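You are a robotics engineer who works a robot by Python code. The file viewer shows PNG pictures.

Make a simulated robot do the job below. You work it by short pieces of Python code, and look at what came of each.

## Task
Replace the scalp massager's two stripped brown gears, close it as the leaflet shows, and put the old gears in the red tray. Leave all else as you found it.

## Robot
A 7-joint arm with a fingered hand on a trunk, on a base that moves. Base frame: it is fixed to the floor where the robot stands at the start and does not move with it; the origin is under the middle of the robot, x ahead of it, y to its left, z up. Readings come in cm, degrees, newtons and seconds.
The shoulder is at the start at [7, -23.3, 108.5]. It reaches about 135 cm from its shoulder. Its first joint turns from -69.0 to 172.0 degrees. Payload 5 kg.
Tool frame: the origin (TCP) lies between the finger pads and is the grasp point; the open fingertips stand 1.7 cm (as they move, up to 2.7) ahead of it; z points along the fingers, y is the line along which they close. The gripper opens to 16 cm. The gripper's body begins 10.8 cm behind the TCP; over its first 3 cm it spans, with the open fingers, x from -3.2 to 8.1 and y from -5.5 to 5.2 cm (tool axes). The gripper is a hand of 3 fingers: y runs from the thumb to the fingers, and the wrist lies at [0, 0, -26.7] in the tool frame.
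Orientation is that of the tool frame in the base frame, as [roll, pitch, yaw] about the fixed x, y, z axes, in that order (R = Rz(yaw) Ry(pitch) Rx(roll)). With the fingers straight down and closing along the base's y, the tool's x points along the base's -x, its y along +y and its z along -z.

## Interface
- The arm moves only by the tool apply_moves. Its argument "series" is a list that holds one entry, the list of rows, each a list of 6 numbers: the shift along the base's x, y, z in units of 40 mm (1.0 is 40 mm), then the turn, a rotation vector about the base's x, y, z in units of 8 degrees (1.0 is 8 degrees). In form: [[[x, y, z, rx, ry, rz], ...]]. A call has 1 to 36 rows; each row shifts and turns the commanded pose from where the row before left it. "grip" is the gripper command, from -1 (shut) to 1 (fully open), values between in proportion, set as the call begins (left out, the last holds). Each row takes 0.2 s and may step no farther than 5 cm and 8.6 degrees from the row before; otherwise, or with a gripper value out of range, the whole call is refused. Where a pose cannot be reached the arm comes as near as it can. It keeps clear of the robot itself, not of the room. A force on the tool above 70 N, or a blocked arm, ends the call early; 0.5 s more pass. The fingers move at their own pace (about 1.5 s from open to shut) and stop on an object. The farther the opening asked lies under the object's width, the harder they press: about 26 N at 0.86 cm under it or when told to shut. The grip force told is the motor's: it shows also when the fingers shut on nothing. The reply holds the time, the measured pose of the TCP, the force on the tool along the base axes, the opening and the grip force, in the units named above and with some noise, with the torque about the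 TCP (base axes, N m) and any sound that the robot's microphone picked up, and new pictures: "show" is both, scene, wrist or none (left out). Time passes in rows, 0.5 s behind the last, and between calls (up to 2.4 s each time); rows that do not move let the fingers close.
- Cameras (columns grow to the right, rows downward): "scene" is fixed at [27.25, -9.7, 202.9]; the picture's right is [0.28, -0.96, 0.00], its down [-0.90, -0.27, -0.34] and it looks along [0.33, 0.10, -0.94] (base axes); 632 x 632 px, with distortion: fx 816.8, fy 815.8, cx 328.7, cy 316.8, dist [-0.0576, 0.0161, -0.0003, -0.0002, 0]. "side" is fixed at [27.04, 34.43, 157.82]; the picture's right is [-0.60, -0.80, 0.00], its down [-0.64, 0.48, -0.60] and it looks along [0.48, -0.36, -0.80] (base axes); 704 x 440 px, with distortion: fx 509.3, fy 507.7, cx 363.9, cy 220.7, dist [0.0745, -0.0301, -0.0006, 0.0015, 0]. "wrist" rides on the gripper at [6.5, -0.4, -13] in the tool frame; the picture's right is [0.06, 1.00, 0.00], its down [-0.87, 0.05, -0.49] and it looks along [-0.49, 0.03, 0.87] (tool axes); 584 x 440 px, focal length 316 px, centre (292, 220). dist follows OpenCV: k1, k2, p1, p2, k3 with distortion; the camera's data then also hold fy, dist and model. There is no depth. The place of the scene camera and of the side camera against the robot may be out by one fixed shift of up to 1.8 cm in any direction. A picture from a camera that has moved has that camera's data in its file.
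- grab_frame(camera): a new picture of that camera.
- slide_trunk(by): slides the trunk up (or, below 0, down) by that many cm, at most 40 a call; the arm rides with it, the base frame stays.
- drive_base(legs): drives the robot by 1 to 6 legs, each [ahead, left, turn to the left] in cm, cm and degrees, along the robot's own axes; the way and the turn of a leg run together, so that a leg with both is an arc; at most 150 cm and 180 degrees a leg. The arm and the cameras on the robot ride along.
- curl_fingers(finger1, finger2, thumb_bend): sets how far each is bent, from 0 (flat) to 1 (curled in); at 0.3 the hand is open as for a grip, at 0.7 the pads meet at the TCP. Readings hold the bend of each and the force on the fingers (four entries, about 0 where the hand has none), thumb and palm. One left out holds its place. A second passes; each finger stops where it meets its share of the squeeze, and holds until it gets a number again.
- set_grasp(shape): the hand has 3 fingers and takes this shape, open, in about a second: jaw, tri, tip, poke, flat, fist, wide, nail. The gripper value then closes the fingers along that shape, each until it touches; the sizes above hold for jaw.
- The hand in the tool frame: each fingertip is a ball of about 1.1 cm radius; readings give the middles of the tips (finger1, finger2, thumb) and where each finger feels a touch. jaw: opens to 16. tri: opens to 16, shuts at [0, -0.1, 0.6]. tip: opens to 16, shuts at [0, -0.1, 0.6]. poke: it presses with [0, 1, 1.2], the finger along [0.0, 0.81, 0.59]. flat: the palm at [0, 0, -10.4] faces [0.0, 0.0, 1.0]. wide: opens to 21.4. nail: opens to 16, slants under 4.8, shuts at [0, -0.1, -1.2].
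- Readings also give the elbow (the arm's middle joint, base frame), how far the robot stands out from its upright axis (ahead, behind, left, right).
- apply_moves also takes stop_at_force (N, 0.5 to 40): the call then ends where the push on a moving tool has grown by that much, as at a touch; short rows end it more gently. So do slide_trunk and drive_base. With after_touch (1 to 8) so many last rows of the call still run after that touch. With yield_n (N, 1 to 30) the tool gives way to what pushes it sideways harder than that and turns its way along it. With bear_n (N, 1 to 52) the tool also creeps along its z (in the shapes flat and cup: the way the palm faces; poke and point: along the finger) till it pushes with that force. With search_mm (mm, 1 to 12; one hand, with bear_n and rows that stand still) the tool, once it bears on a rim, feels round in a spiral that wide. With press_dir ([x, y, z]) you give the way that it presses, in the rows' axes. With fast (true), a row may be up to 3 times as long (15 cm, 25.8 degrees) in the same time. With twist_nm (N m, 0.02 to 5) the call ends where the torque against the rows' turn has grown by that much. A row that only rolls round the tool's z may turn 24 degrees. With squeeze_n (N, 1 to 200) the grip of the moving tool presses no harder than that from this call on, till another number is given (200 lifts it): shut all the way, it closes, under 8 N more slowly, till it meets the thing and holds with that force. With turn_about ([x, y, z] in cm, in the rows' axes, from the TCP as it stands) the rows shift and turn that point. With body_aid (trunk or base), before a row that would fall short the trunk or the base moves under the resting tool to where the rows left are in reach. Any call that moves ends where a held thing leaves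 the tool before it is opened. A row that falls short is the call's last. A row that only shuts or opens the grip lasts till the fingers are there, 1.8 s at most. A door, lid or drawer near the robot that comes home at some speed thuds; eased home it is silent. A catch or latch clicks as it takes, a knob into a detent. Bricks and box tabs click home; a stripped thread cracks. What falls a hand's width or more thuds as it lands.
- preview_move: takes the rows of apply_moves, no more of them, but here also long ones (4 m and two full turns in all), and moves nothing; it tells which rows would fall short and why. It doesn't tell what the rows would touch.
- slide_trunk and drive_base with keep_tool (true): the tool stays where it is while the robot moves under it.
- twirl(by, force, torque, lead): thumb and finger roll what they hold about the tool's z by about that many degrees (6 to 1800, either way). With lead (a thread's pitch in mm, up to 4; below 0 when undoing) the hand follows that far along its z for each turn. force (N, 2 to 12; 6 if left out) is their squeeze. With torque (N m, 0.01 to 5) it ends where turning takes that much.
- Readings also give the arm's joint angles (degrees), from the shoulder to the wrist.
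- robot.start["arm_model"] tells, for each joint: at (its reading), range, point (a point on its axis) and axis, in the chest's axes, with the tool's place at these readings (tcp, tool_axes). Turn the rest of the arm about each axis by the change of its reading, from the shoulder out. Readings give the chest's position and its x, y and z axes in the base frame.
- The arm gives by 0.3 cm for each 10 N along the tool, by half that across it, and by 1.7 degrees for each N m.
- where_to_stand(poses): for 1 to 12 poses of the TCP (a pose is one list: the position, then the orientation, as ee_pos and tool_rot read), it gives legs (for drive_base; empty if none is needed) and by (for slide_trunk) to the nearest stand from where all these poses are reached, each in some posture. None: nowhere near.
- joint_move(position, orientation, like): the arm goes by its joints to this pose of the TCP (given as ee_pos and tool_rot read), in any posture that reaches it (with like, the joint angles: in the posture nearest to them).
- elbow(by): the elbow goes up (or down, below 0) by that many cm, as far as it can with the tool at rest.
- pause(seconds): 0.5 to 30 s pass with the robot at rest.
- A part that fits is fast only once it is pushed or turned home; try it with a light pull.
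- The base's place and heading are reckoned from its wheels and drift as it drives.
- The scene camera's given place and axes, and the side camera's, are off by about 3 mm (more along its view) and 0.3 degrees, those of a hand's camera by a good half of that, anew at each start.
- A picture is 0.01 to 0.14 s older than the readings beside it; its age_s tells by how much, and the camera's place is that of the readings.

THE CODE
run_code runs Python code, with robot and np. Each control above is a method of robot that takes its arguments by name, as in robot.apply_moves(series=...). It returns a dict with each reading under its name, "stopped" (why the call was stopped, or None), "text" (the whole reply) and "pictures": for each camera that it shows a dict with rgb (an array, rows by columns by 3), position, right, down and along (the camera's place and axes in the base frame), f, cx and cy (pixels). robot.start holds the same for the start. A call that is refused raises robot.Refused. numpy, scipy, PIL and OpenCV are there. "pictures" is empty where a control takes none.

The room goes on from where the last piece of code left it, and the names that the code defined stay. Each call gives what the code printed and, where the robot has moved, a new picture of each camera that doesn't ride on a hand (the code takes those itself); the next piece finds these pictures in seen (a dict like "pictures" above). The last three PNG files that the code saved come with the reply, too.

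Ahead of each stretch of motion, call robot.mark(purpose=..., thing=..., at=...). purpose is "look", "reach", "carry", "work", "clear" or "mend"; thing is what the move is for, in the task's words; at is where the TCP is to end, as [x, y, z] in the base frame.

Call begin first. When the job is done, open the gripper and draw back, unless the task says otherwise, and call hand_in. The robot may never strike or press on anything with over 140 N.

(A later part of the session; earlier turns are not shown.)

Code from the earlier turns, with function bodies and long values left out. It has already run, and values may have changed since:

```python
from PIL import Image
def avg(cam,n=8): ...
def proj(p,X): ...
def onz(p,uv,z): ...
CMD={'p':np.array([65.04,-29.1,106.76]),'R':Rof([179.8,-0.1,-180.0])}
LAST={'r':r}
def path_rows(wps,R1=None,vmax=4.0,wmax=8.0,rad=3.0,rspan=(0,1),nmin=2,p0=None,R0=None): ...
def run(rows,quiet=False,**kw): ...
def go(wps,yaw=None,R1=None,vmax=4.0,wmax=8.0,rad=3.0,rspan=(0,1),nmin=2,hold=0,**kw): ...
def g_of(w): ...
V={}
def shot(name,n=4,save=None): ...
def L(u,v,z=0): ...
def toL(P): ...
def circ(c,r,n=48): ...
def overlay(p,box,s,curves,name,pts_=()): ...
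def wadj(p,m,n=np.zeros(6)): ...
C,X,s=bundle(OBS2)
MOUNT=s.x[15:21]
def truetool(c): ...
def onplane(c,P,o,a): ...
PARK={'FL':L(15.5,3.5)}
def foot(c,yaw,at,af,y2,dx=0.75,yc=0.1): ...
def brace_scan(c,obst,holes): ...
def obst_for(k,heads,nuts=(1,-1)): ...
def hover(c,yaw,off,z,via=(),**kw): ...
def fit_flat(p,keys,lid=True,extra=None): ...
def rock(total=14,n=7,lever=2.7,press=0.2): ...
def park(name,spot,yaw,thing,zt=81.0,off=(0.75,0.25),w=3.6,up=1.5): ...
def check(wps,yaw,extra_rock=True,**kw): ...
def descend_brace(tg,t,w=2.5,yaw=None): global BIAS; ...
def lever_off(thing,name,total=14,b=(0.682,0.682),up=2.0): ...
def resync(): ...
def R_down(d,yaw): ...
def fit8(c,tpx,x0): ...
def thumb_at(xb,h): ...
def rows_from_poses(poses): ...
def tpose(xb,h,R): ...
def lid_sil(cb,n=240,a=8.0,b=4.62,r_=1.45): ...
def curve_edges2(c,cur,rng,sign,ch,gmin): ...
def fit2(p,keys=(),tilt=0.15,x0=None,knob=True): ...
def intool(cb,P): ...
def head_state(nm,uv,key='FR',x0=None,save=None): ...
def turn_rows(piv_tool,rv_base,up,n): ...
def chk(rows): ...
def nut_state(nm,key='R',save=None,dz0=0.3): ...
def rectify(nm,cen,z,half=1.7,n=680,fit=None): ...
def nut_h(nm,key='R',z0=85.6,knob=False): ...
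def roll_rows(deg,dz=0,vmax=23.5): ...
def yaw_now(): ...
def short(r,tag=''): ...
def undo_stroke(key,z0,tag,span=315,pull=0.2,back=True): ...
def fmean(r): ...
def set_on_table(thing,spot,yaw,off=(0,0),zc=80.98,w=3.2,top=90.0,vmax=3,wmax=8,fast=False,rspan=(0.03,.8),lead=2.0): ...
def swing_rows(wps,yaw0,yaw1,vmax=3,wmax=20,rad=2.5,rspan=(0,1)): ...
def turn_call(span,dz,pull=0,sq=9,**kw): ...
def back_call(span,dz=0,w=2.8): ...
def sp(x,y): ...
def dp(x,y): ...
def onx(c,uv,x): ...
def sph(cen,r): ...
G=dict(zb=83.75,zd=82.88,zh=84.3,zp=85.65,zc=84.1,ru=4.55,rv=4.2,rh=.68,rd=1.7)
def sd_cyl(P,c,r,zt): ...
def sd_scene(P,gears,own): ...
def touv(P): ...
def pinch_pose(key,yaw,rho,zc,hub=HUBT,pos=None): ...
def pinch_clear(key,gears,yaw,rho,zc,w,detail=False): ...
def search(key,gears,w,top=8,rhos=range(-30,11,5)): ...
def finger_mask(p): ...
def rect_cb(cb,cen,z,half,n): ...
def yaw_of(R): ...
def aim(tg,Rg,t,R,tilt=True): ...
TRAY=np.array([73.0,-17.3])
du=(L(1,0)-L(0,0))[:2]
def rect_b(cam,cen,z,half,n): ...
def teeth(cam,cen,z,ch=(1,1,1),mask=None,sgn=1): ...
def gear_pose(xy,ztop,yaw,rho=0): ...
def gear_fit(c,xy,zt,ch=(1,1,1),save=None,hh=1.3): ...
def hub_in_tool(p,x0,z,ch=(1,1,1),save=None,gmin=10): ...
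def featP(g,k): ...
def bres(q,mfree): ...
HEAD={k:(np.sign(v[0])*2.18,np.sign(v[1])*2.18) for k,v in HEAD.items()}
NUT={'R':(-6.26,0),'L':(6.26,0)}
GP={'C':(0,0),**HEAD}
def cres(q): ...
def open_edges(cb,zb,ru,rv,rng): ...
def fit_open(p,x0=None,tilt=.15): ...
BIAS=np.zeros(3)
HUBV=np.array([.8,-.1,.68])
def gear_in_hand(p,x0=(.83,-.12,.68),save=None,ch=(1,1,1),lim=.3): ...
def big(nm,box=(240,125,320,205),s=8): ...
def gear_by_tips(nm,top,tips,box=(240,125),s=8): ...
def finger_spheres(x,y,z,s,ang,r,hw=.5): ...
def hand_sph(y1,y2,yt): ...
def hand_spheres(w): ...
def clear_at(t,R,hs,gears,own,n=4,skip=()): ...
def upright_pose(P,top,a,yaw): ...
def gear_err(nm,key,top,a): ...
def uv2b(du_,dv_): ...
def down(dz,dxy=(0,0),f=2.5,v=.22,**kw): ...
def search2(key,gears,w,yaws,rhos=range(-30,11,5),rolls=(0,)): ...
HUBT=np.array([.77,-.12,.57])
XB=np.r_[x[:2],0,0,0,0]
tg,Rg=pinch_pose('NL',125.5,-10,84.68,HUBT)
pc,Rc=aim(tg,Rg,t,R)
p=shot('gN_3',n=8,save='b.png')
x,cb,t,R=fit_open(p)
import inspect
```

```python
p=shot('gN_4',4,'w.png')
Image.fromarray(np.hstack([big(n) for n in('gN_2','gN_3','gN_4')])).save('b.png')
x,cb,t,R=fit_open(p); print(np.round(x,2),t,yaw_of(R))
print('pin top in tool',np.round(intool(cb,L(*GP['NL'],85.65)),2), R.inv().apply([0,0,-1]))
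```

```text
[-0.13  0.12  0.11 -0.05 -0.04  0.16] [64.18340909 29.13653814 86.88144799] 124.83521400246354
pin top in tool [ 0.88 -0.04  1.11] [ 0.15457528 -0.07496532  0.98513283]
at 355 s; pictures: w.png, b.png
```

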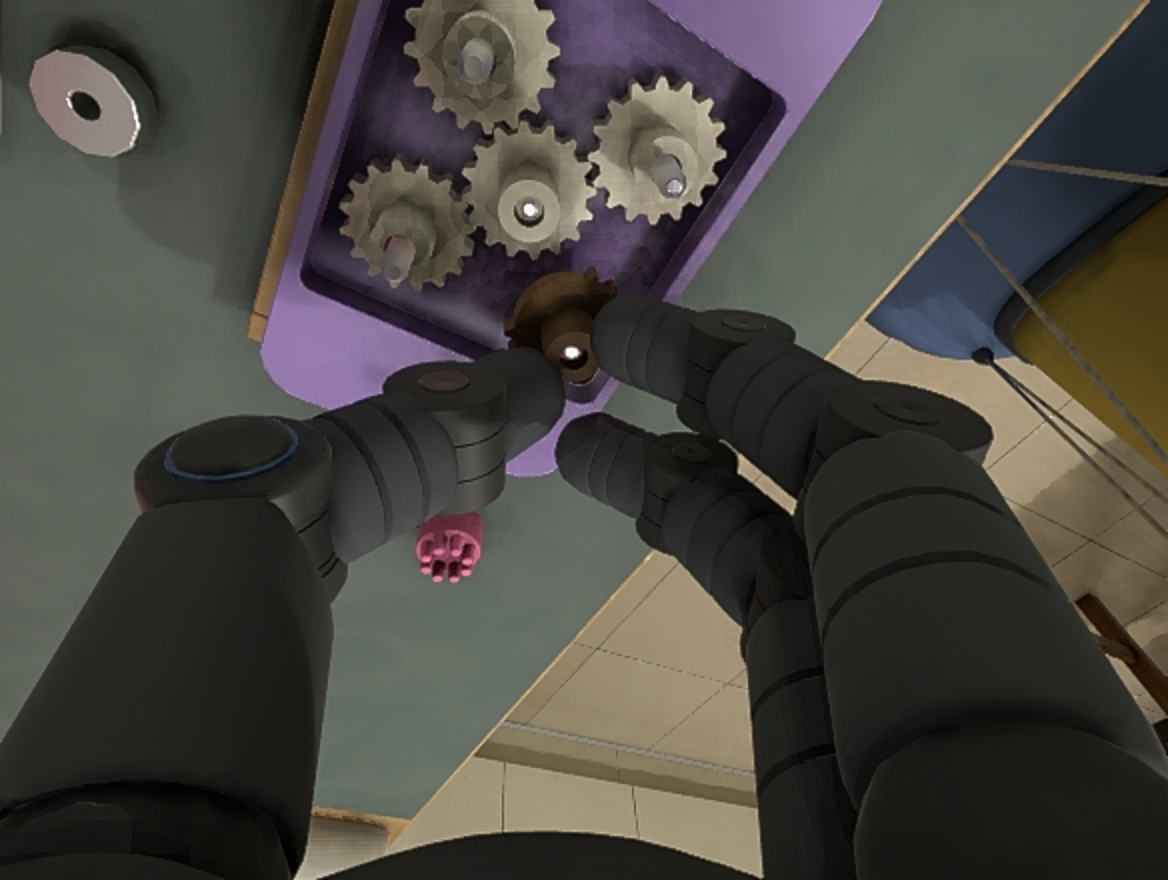

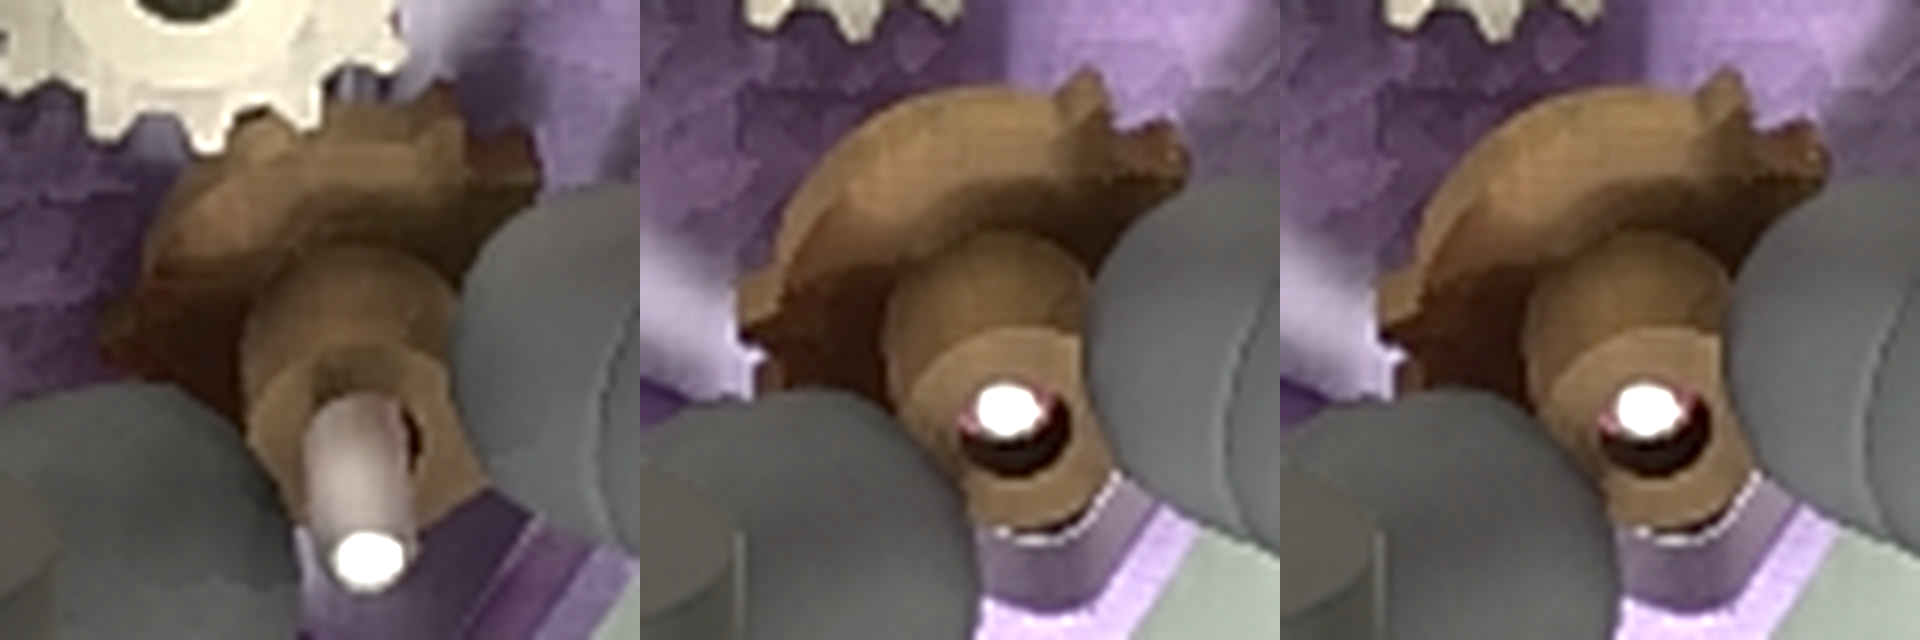

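```python
spot=TRAY+du*2.2
robot.mark(purpose='carry',thing='old brown gear (near-left) to the red tray',at=[float(spot[0]),float(spot[1]),82.7])
rows=[[0,0,z/4,0,0,0] for z in(.1,.25,.4,.5,.6,.5,.3)]
r=run(rows,quiet=True); short(r,'lift'); print(r['touch'],r['ft_force'])
p=shot('gN_5',3,'w.png')
Image.fromarray(np.hstack([big(n) for n in('gN_4','gN_5')])).save('b.png')
```

```text
lift 356.4 [64.02, 29.16, 89.57] -55.0 Tz -0.02 w 0.23 ff [4.1, 0.0, 4.0] [] 
[[1.07, 0.71, 0.91], None, [0.58, -0.57, 0.83]] [0.6, 0.2, 0.8]
at 356 s; pictures: scene, side, w.png, b.png
```

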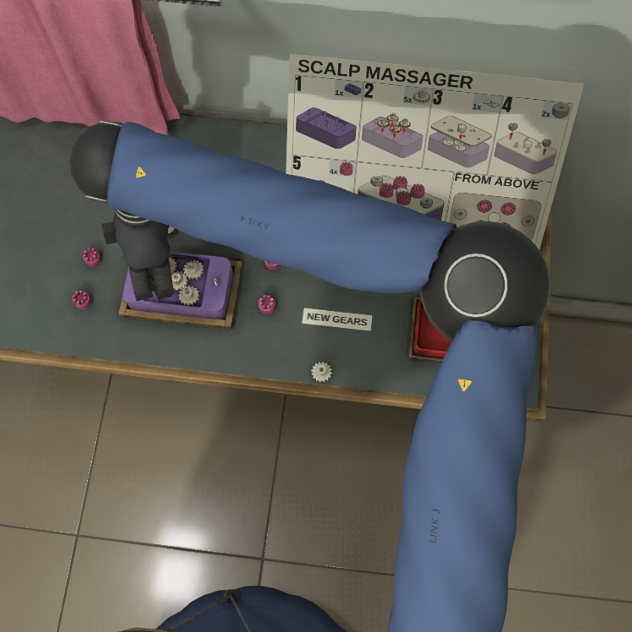

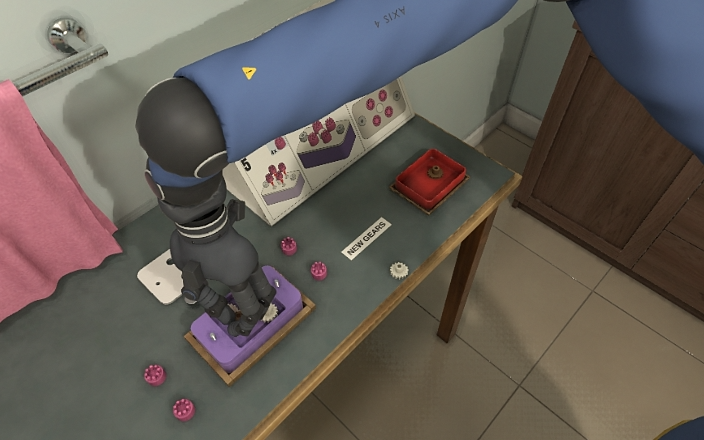

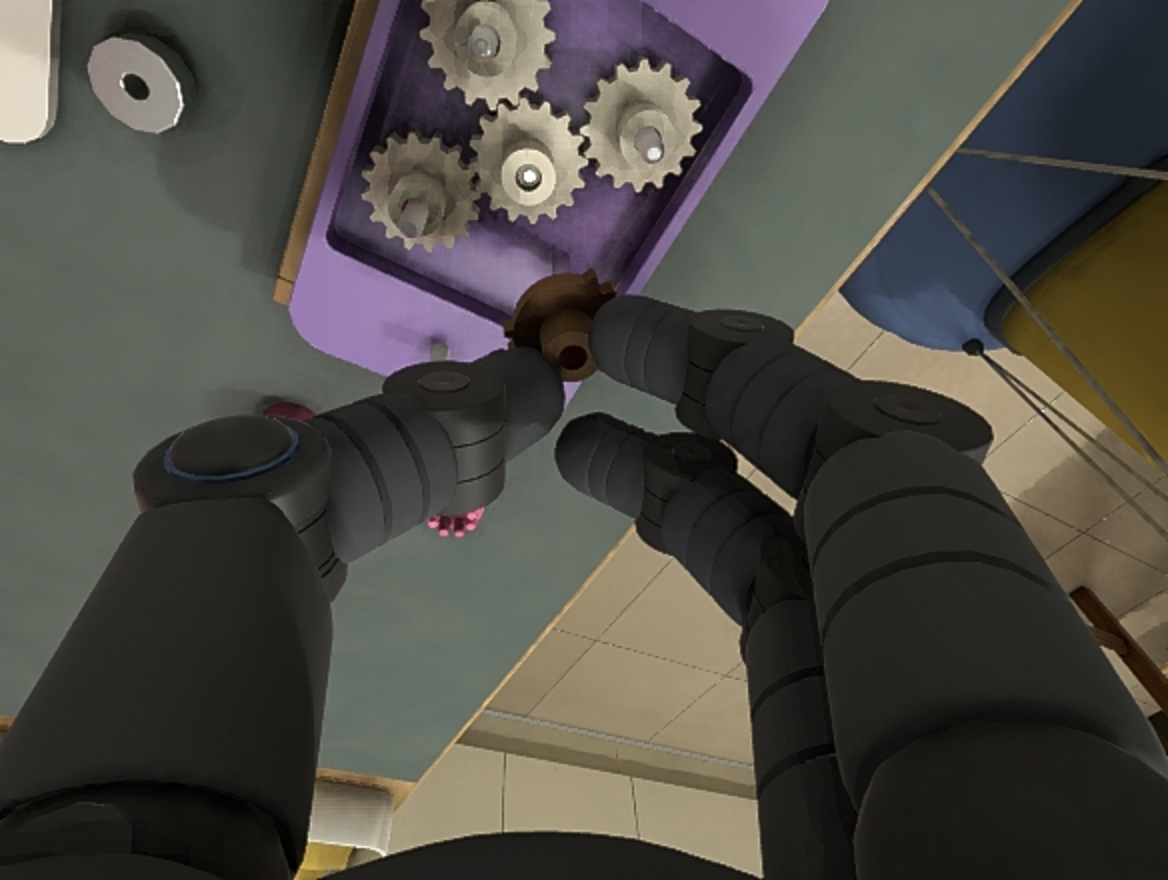

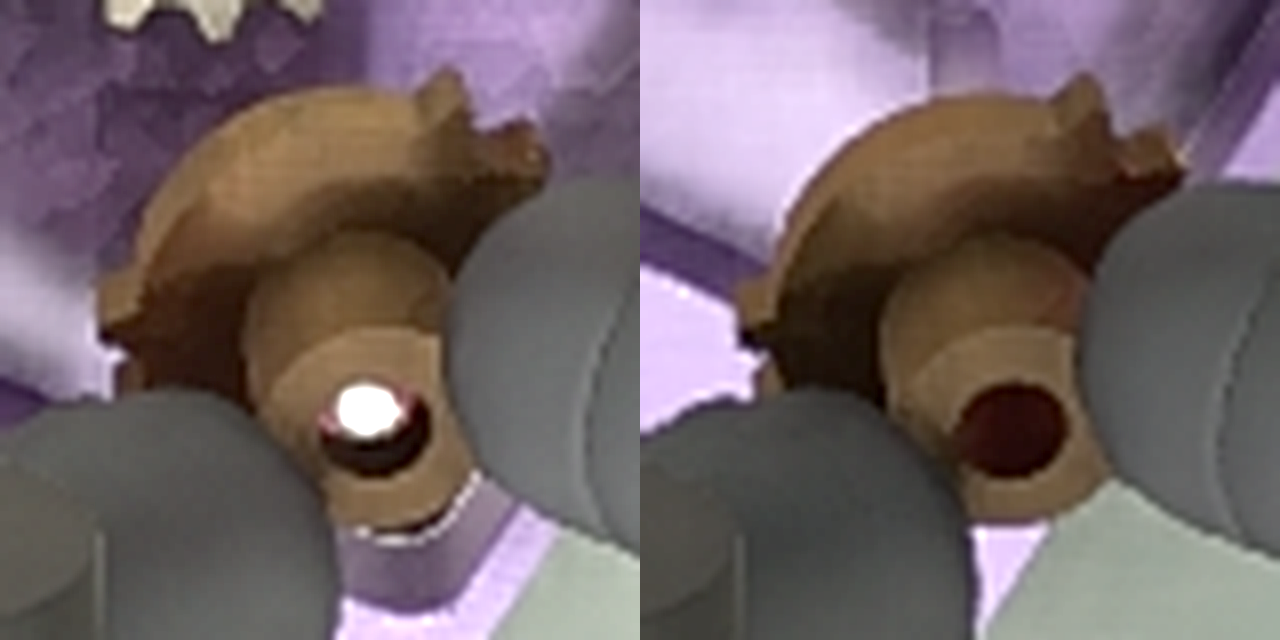

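```python
for nm in('gN_4','gN_5'):
    x,cb,t,R=fit_open(V[nm]); print(nm,np.round(x,2))
    for k in('C','FL','NR','FR'):
        c_,ph,a=teeth(cb,L(*GP[k]),83.24); print('  ',k,np.round(toL(np.r_[c_,0])[:2]-GP[k],2),round(ph,1),round(a))
print(C.keys(), type(C['S']))
s=avg('side',4); d=dict(C['D']); d['rgb']=s['rgb']
print(proj(d,np.r_[TRAY,79.6]),proj(d,np.r_[TRAY+du*2.2,79.6]))
overlay(d,(380,135,480,225),9,[(circ(np.r_[TRAY+du*2.2,79.9],1.62),0),(circ(np.r_[TRAY-du*1.8,79.9],1.62),1)],'b.png')
print(LAST['r']['joint angles'])
```

```text
gN_4 [-0.13  0.12  0.11 -0.05 -0.04  0.16]
   C [0. 0.] 18.5 63
   FL [-0.05  0.07] 16.3 42
   NR [ 0.01 -0.04] 17.1 93
   FR [ 0. -0.] 16.2 41
gN_5 [-0.16  0.11  0.11  0.01 -0.03  0.21]
   C [0.04 0.01] 18.5 78
   FL [-0.05  0.07] 16.5 43
   NR [ 0.01 -0.04] 17.1 101
   FR [-0.04 -0.01] 15.6 51
dict_keys(['S', 'D', 'W0', 'a1', 'a2']) <class 'dict'>
[429.14258179 178.27636189] [422.1796916  184.34070347]
[115.3, -4.0, -102.1, 88.3, -70.6, 33.7, -29.7]
at 356 s; pictures: b.png
```

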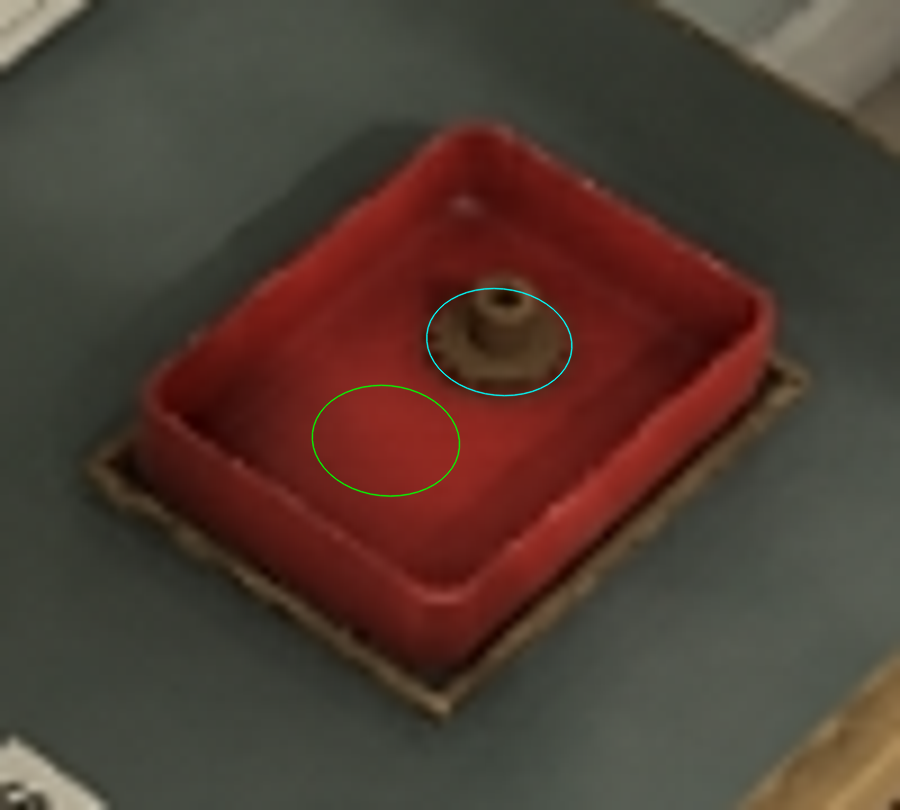

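```python
def px(a,b): return (a/9+380-.5,b/9+135-.5)
for z in(81.3,81.8,82.3):
    cs=[onz(d,px(*q),z) for q in((440,607),(138,400),(480,118),(782,305))]
    print(z,[np.round([(c[:2]-TRAY)@du,(c[:2]-TRAY)@np.array([du[1],-du[0]])],1) for c in cs])
cs=[onz(d,px(*q),79.6) for q in((440,712),(85,465),(810,380))]
print([np.round([(c[:2]-TRAY)@du,(c[:2]-TRAY)@np.array([du[1],-du[0]])],1) for c in cs])
```

```text
81.3 [array([ 6.1, -4.5]), array([6., 4.]), array([-5.8,  3.9]), array([-5.8, -4.6])]
81.8 [array([ 6.4, -4.7]), array([6.4, 3.7]), array([-5.4,  3.7]), array([-5.4, -4.8])]
82.3 [array([ 6.8, -4.9]), array([6.7, 3.5]), array([-5. ,  3.4]), array([-4.9, -5. ])]
[array([ 7.1, -5.6]), array([7.1, 4.5]), array([-5.8, -5.7])]
at 356 s; pictures: none, as the robot has not moved
```

```python
dv=np.array([du[1],-du[0]])
spot=TRAY+du*2.3+dv*0.2
hb=CMD['R'].apply([0.8,-0.1,0.87])
tg=np.r_[spot-hb[:2],82.5]
robot.mark(purpose='carry',thing='old brown gear (near-left) to the red tray',at=tg.tolist())
p0=CMD['p']; dd=(tg-p0)[:2]; dd/=np.linalg.norm(dd)
rows,_,_=path_rows([np.r_[p0[:2]+dd*3,90.4],np.r_[tg[:2]-dd*1.0,89.0],tg],vmax=3.4,rad=4)
print(len(rows)); chk(rows)
r=run(rows,quiet=True); short(r,'tray'); print(r['touch'],r['ft_force'])
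p=shot('gN_tray',2,'w.png')
```

```text
20
tray 360.8 [72.43, -14.42, 82.6] -55.0 Tz 0.0 w 0.23 ff [3.9, 0.0, 3.8] [] 
[[1.05, 0.72, 0.91], None, [0.54, -0.55, 0.81]] [0.7, 0.9, 0.7]
at 361 s; pictures: scene, side, w.png
```

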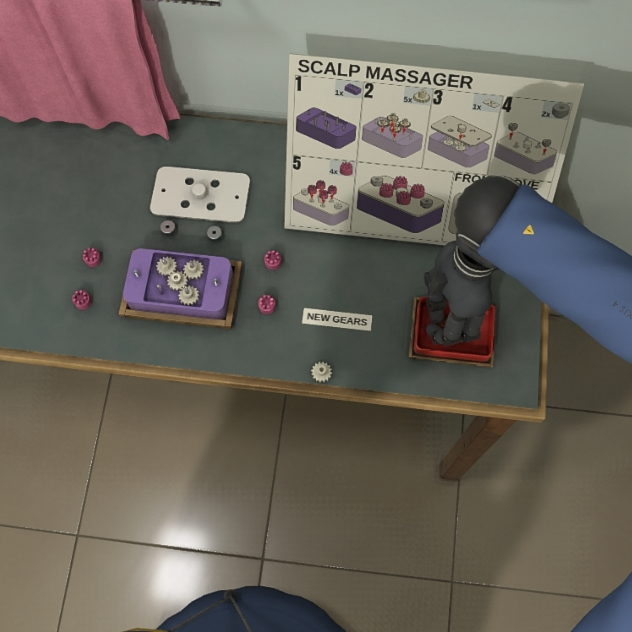

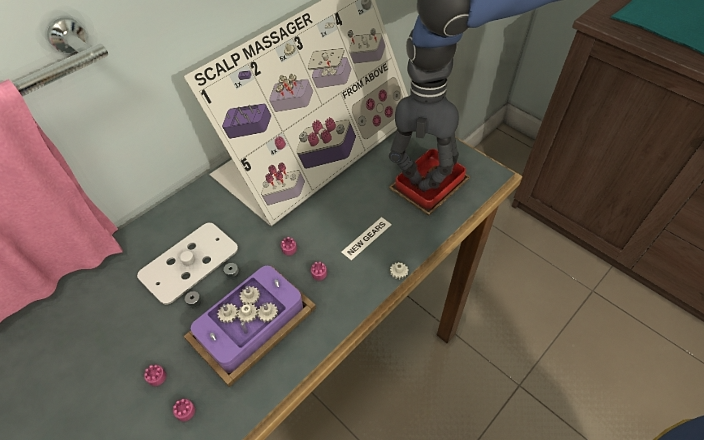

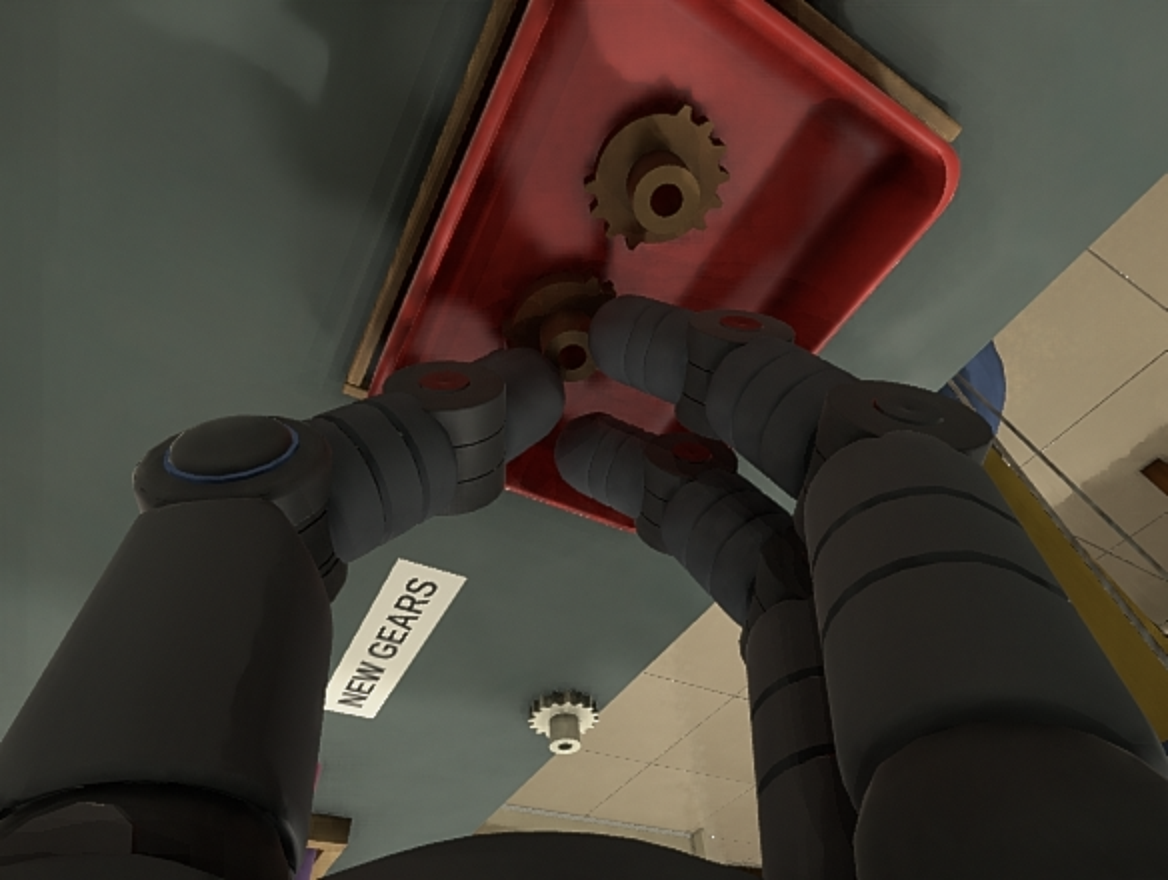

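```python
robot.mark(purpose='clear',thing='old brown gear in the red tray',at=(CMD['p']+[0,0,4]).tolist())
r=run([[0,0,-.05,0,0,0],[0]*6,[0]*6],grip=g_of(1.6),quiet=True); short(r,'open')
G2=np.array([60.07,1.10]); 
tg,Rg=gear_pose(G2,80.85,121,-10); print(tg)
robot.mark(purpose='reach',thing='second new gear',at=tg.tolist())
p0=CMD['p']
rows,_,_=path_rows([p0+[0,0,4.2],np.r_[tg[:2],85.9],tg+[0,0,2.4]],Rg,vmax=3.2,rad=2.5,rspan=(.2,.9)); chk(rows)
r=run(rows,quiet=True); short(r,'hover')
p=shot('g2_h',4,'w.png')
c=wadj(p,MOUNT); print(gear_fit(c,G2,80.85,save='b.png',hh=1.22))
```

```text
open 361.8 [72.4, -14.66, 82.37] -55.0 Tz 0.0 w 1.46 ff [0.1, 0.0, 0.0] ['mean force: [0.11, 0.34, -0.18]'] 
[59.67970116  1.66150932 81.65297827]
hover 364.4 [59.72, 1.62, 83.96] -59.2 Tz 0.02 w 1.54 ff [0.1, 0.0, 0.1] [] 
(array([60.12758167,  1.13826049]), np.float64(0.3344700210496846), array([60.12758167,  1.13826049]), np.float64(8.55769577346996), np.float64(88.80187355074477))
at 364 s; pictures: scene, side, w.png, b.png
```

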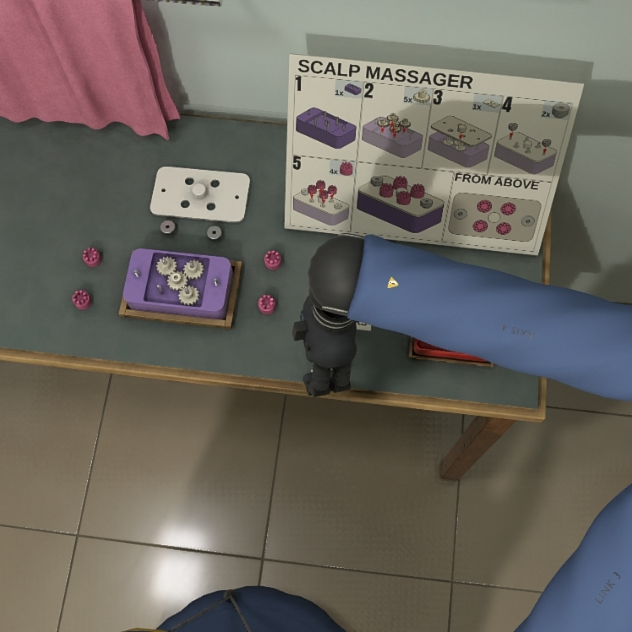

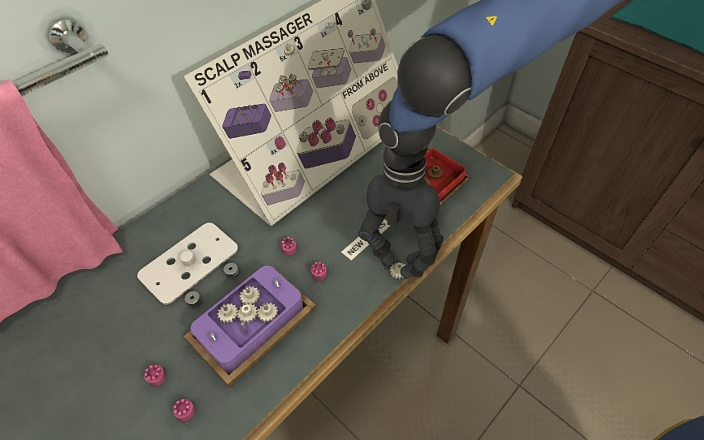

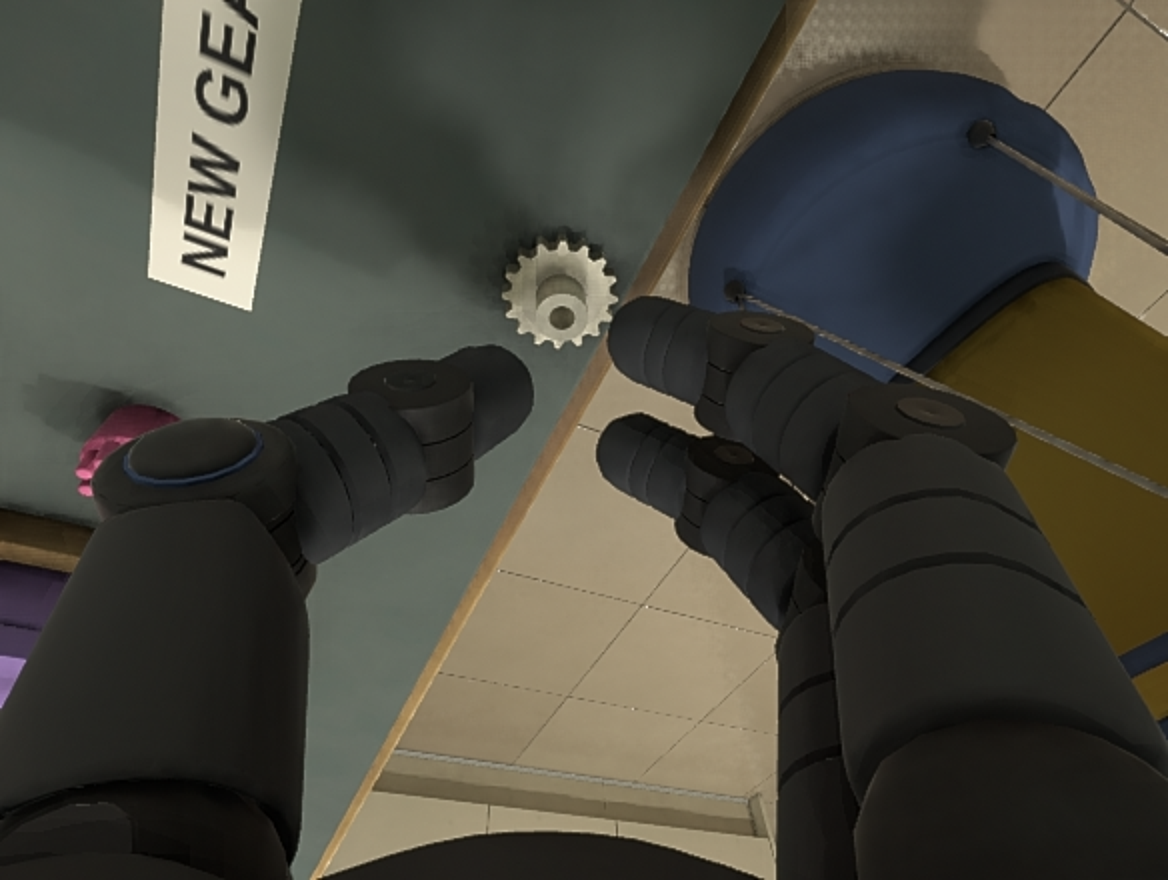

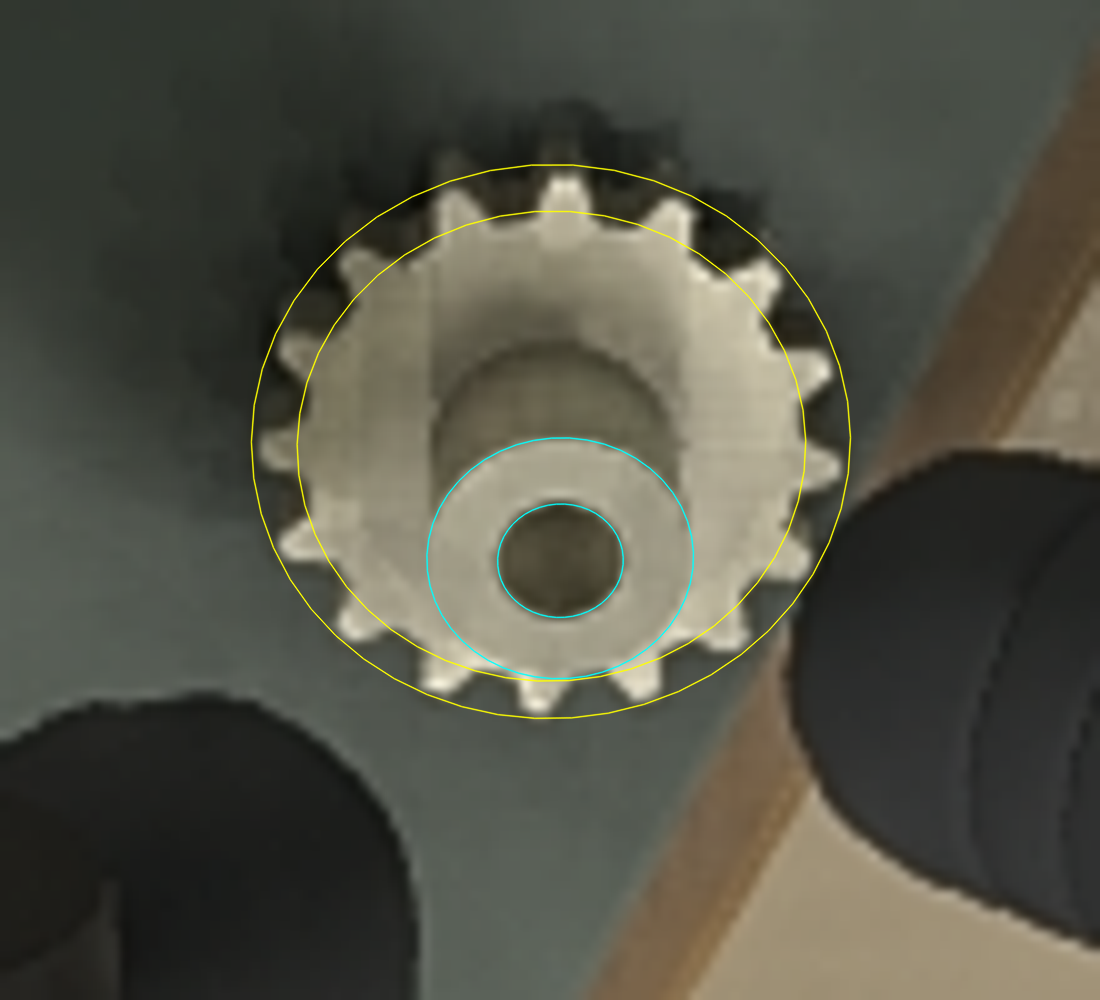

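```python
t,R=truetool(c); print(t,LAST['r']['ee_pos'],CMD['p'])
tg,Rg=gear_pose([60.128,1.138],80.85,121,-10)
pc,Rc=aim(tg,Rg,t,R,tilt=False); print(pc-CMD['p'])
dlt=pc-CMD['p']
rows=[[dlt[0]/8,dlt[1]/8,dlt[2]*.2/4,0,0,0],[dlt[0]/8,dlt[1]/8,dlt[2]*.3/4,0,0,0],[0,0,dlt[2]*.25/4,0,0,0],[0,0,dlt[2]*.15/4,0,0,0],[0,0,dlt[2]*.1/4,0,0,0]]
r=run(rows,quiet=True); short(r,'down'); print(r['ft_force'])
p=shot('g2_p',4,'w.png'); c=wadj(p,MOUNT)
q,rb,cd,ph,a=gear_fit(c,[60.128,1.138],80.85,save='b.png',hh=1.22); print(q,rb,cd,ph,a)
t,R=truetool(c); print('hub top in tool',np.round(R.inv().apply(np.r_[q,80.85]-t),2))
```

```text
[59.71679894  1.62969391 83.96947288] [59.72, 1.62, 83.96] [59.67970116  1.66150932 84.05297827]
[ 0.02090222  0.06981541 -2.31649461]
down 365.6 [59.67, 1.71, 81.7] -59.2 Tz 0.04 w 1.54 ff [0.0, 0.0, 0.0] [] 
[-1.4, -0.2, 0.3]
[60.05874909  1.1736036 ] 0.3345164367289148 [60.05874909  1.1736036 ] 8.67303152806129 43.4553936214866
hub top in tool [ 0.83 -0.08  0.79]
at 366 s; pictures: scene, side, w.png, b.png
```

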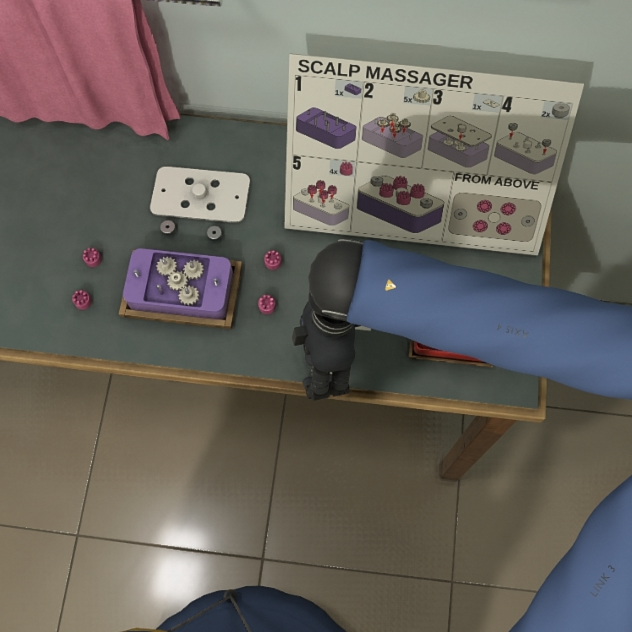

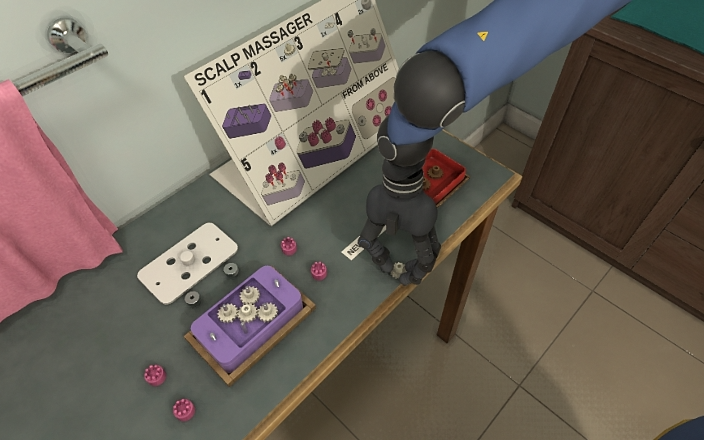

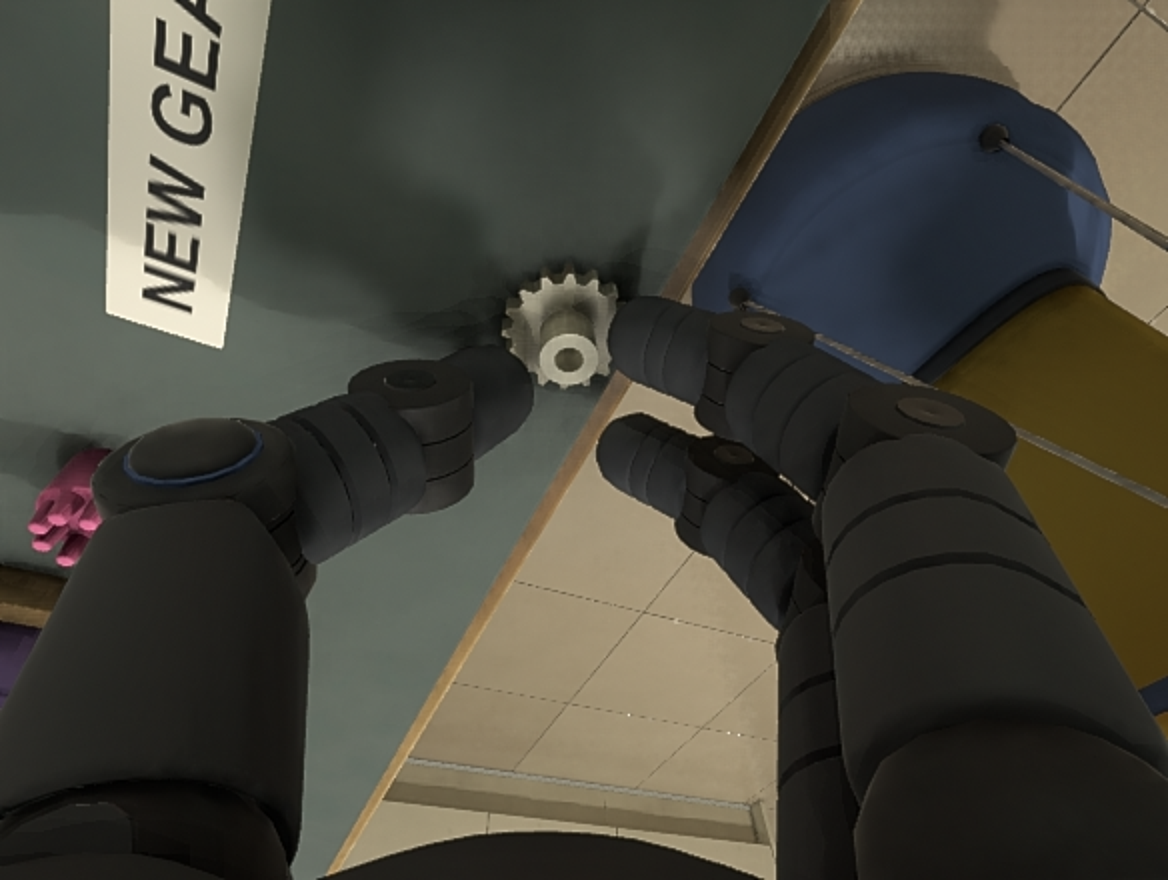

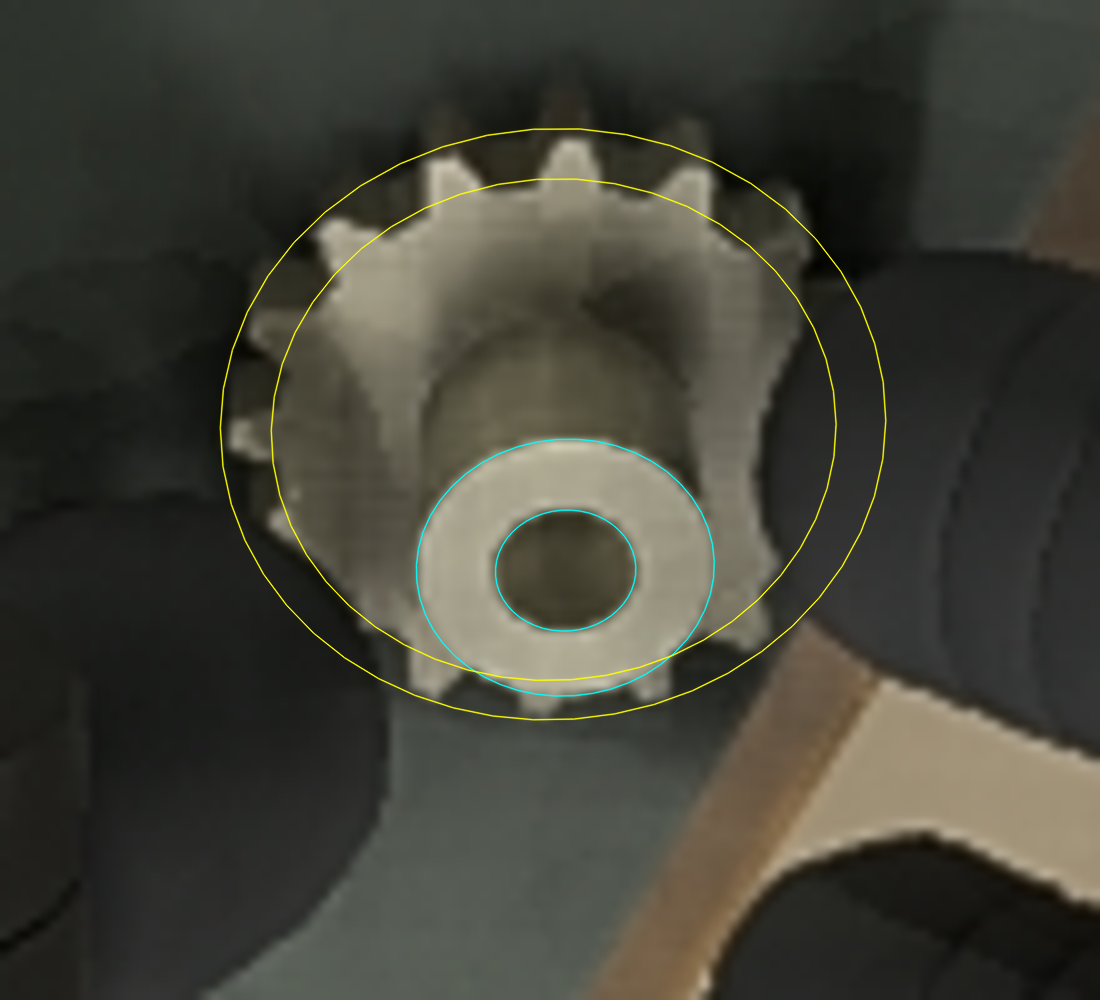

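```python
r=run([[0,0,-.05/4,0,0,0],[0]*6,[0]*6,[0]*6,[0]*6],grip=g_of(.3),squeeze_n=5,quiet=True); short(r,'close'); print(r['touch'],r['fingertips'])
p=shot('g2_g',4,'w.png')
Image.fromarray(np.hstack([big(n) for n in('g2_p','g2_g','gN_5')])).save('b.png')
```

```text
close 366.9 [59.76, 1.67, 81.74] -59.2 Tz 0.0 w 0.31 ff [5.0, 0.0, 4.7] ['mean force: [-0.36, 0.3, 1.11]'] 
[[1.33, 0.94, 1.46], None, [0.73, -1.0, 1.04]] [[1.52, 1.47, 0.72], [-1.46, 0.83, 0.54], [-0.02, -1.37, 0.53]]
at 367 s; pictures: scene, side, w.png, b.png
```

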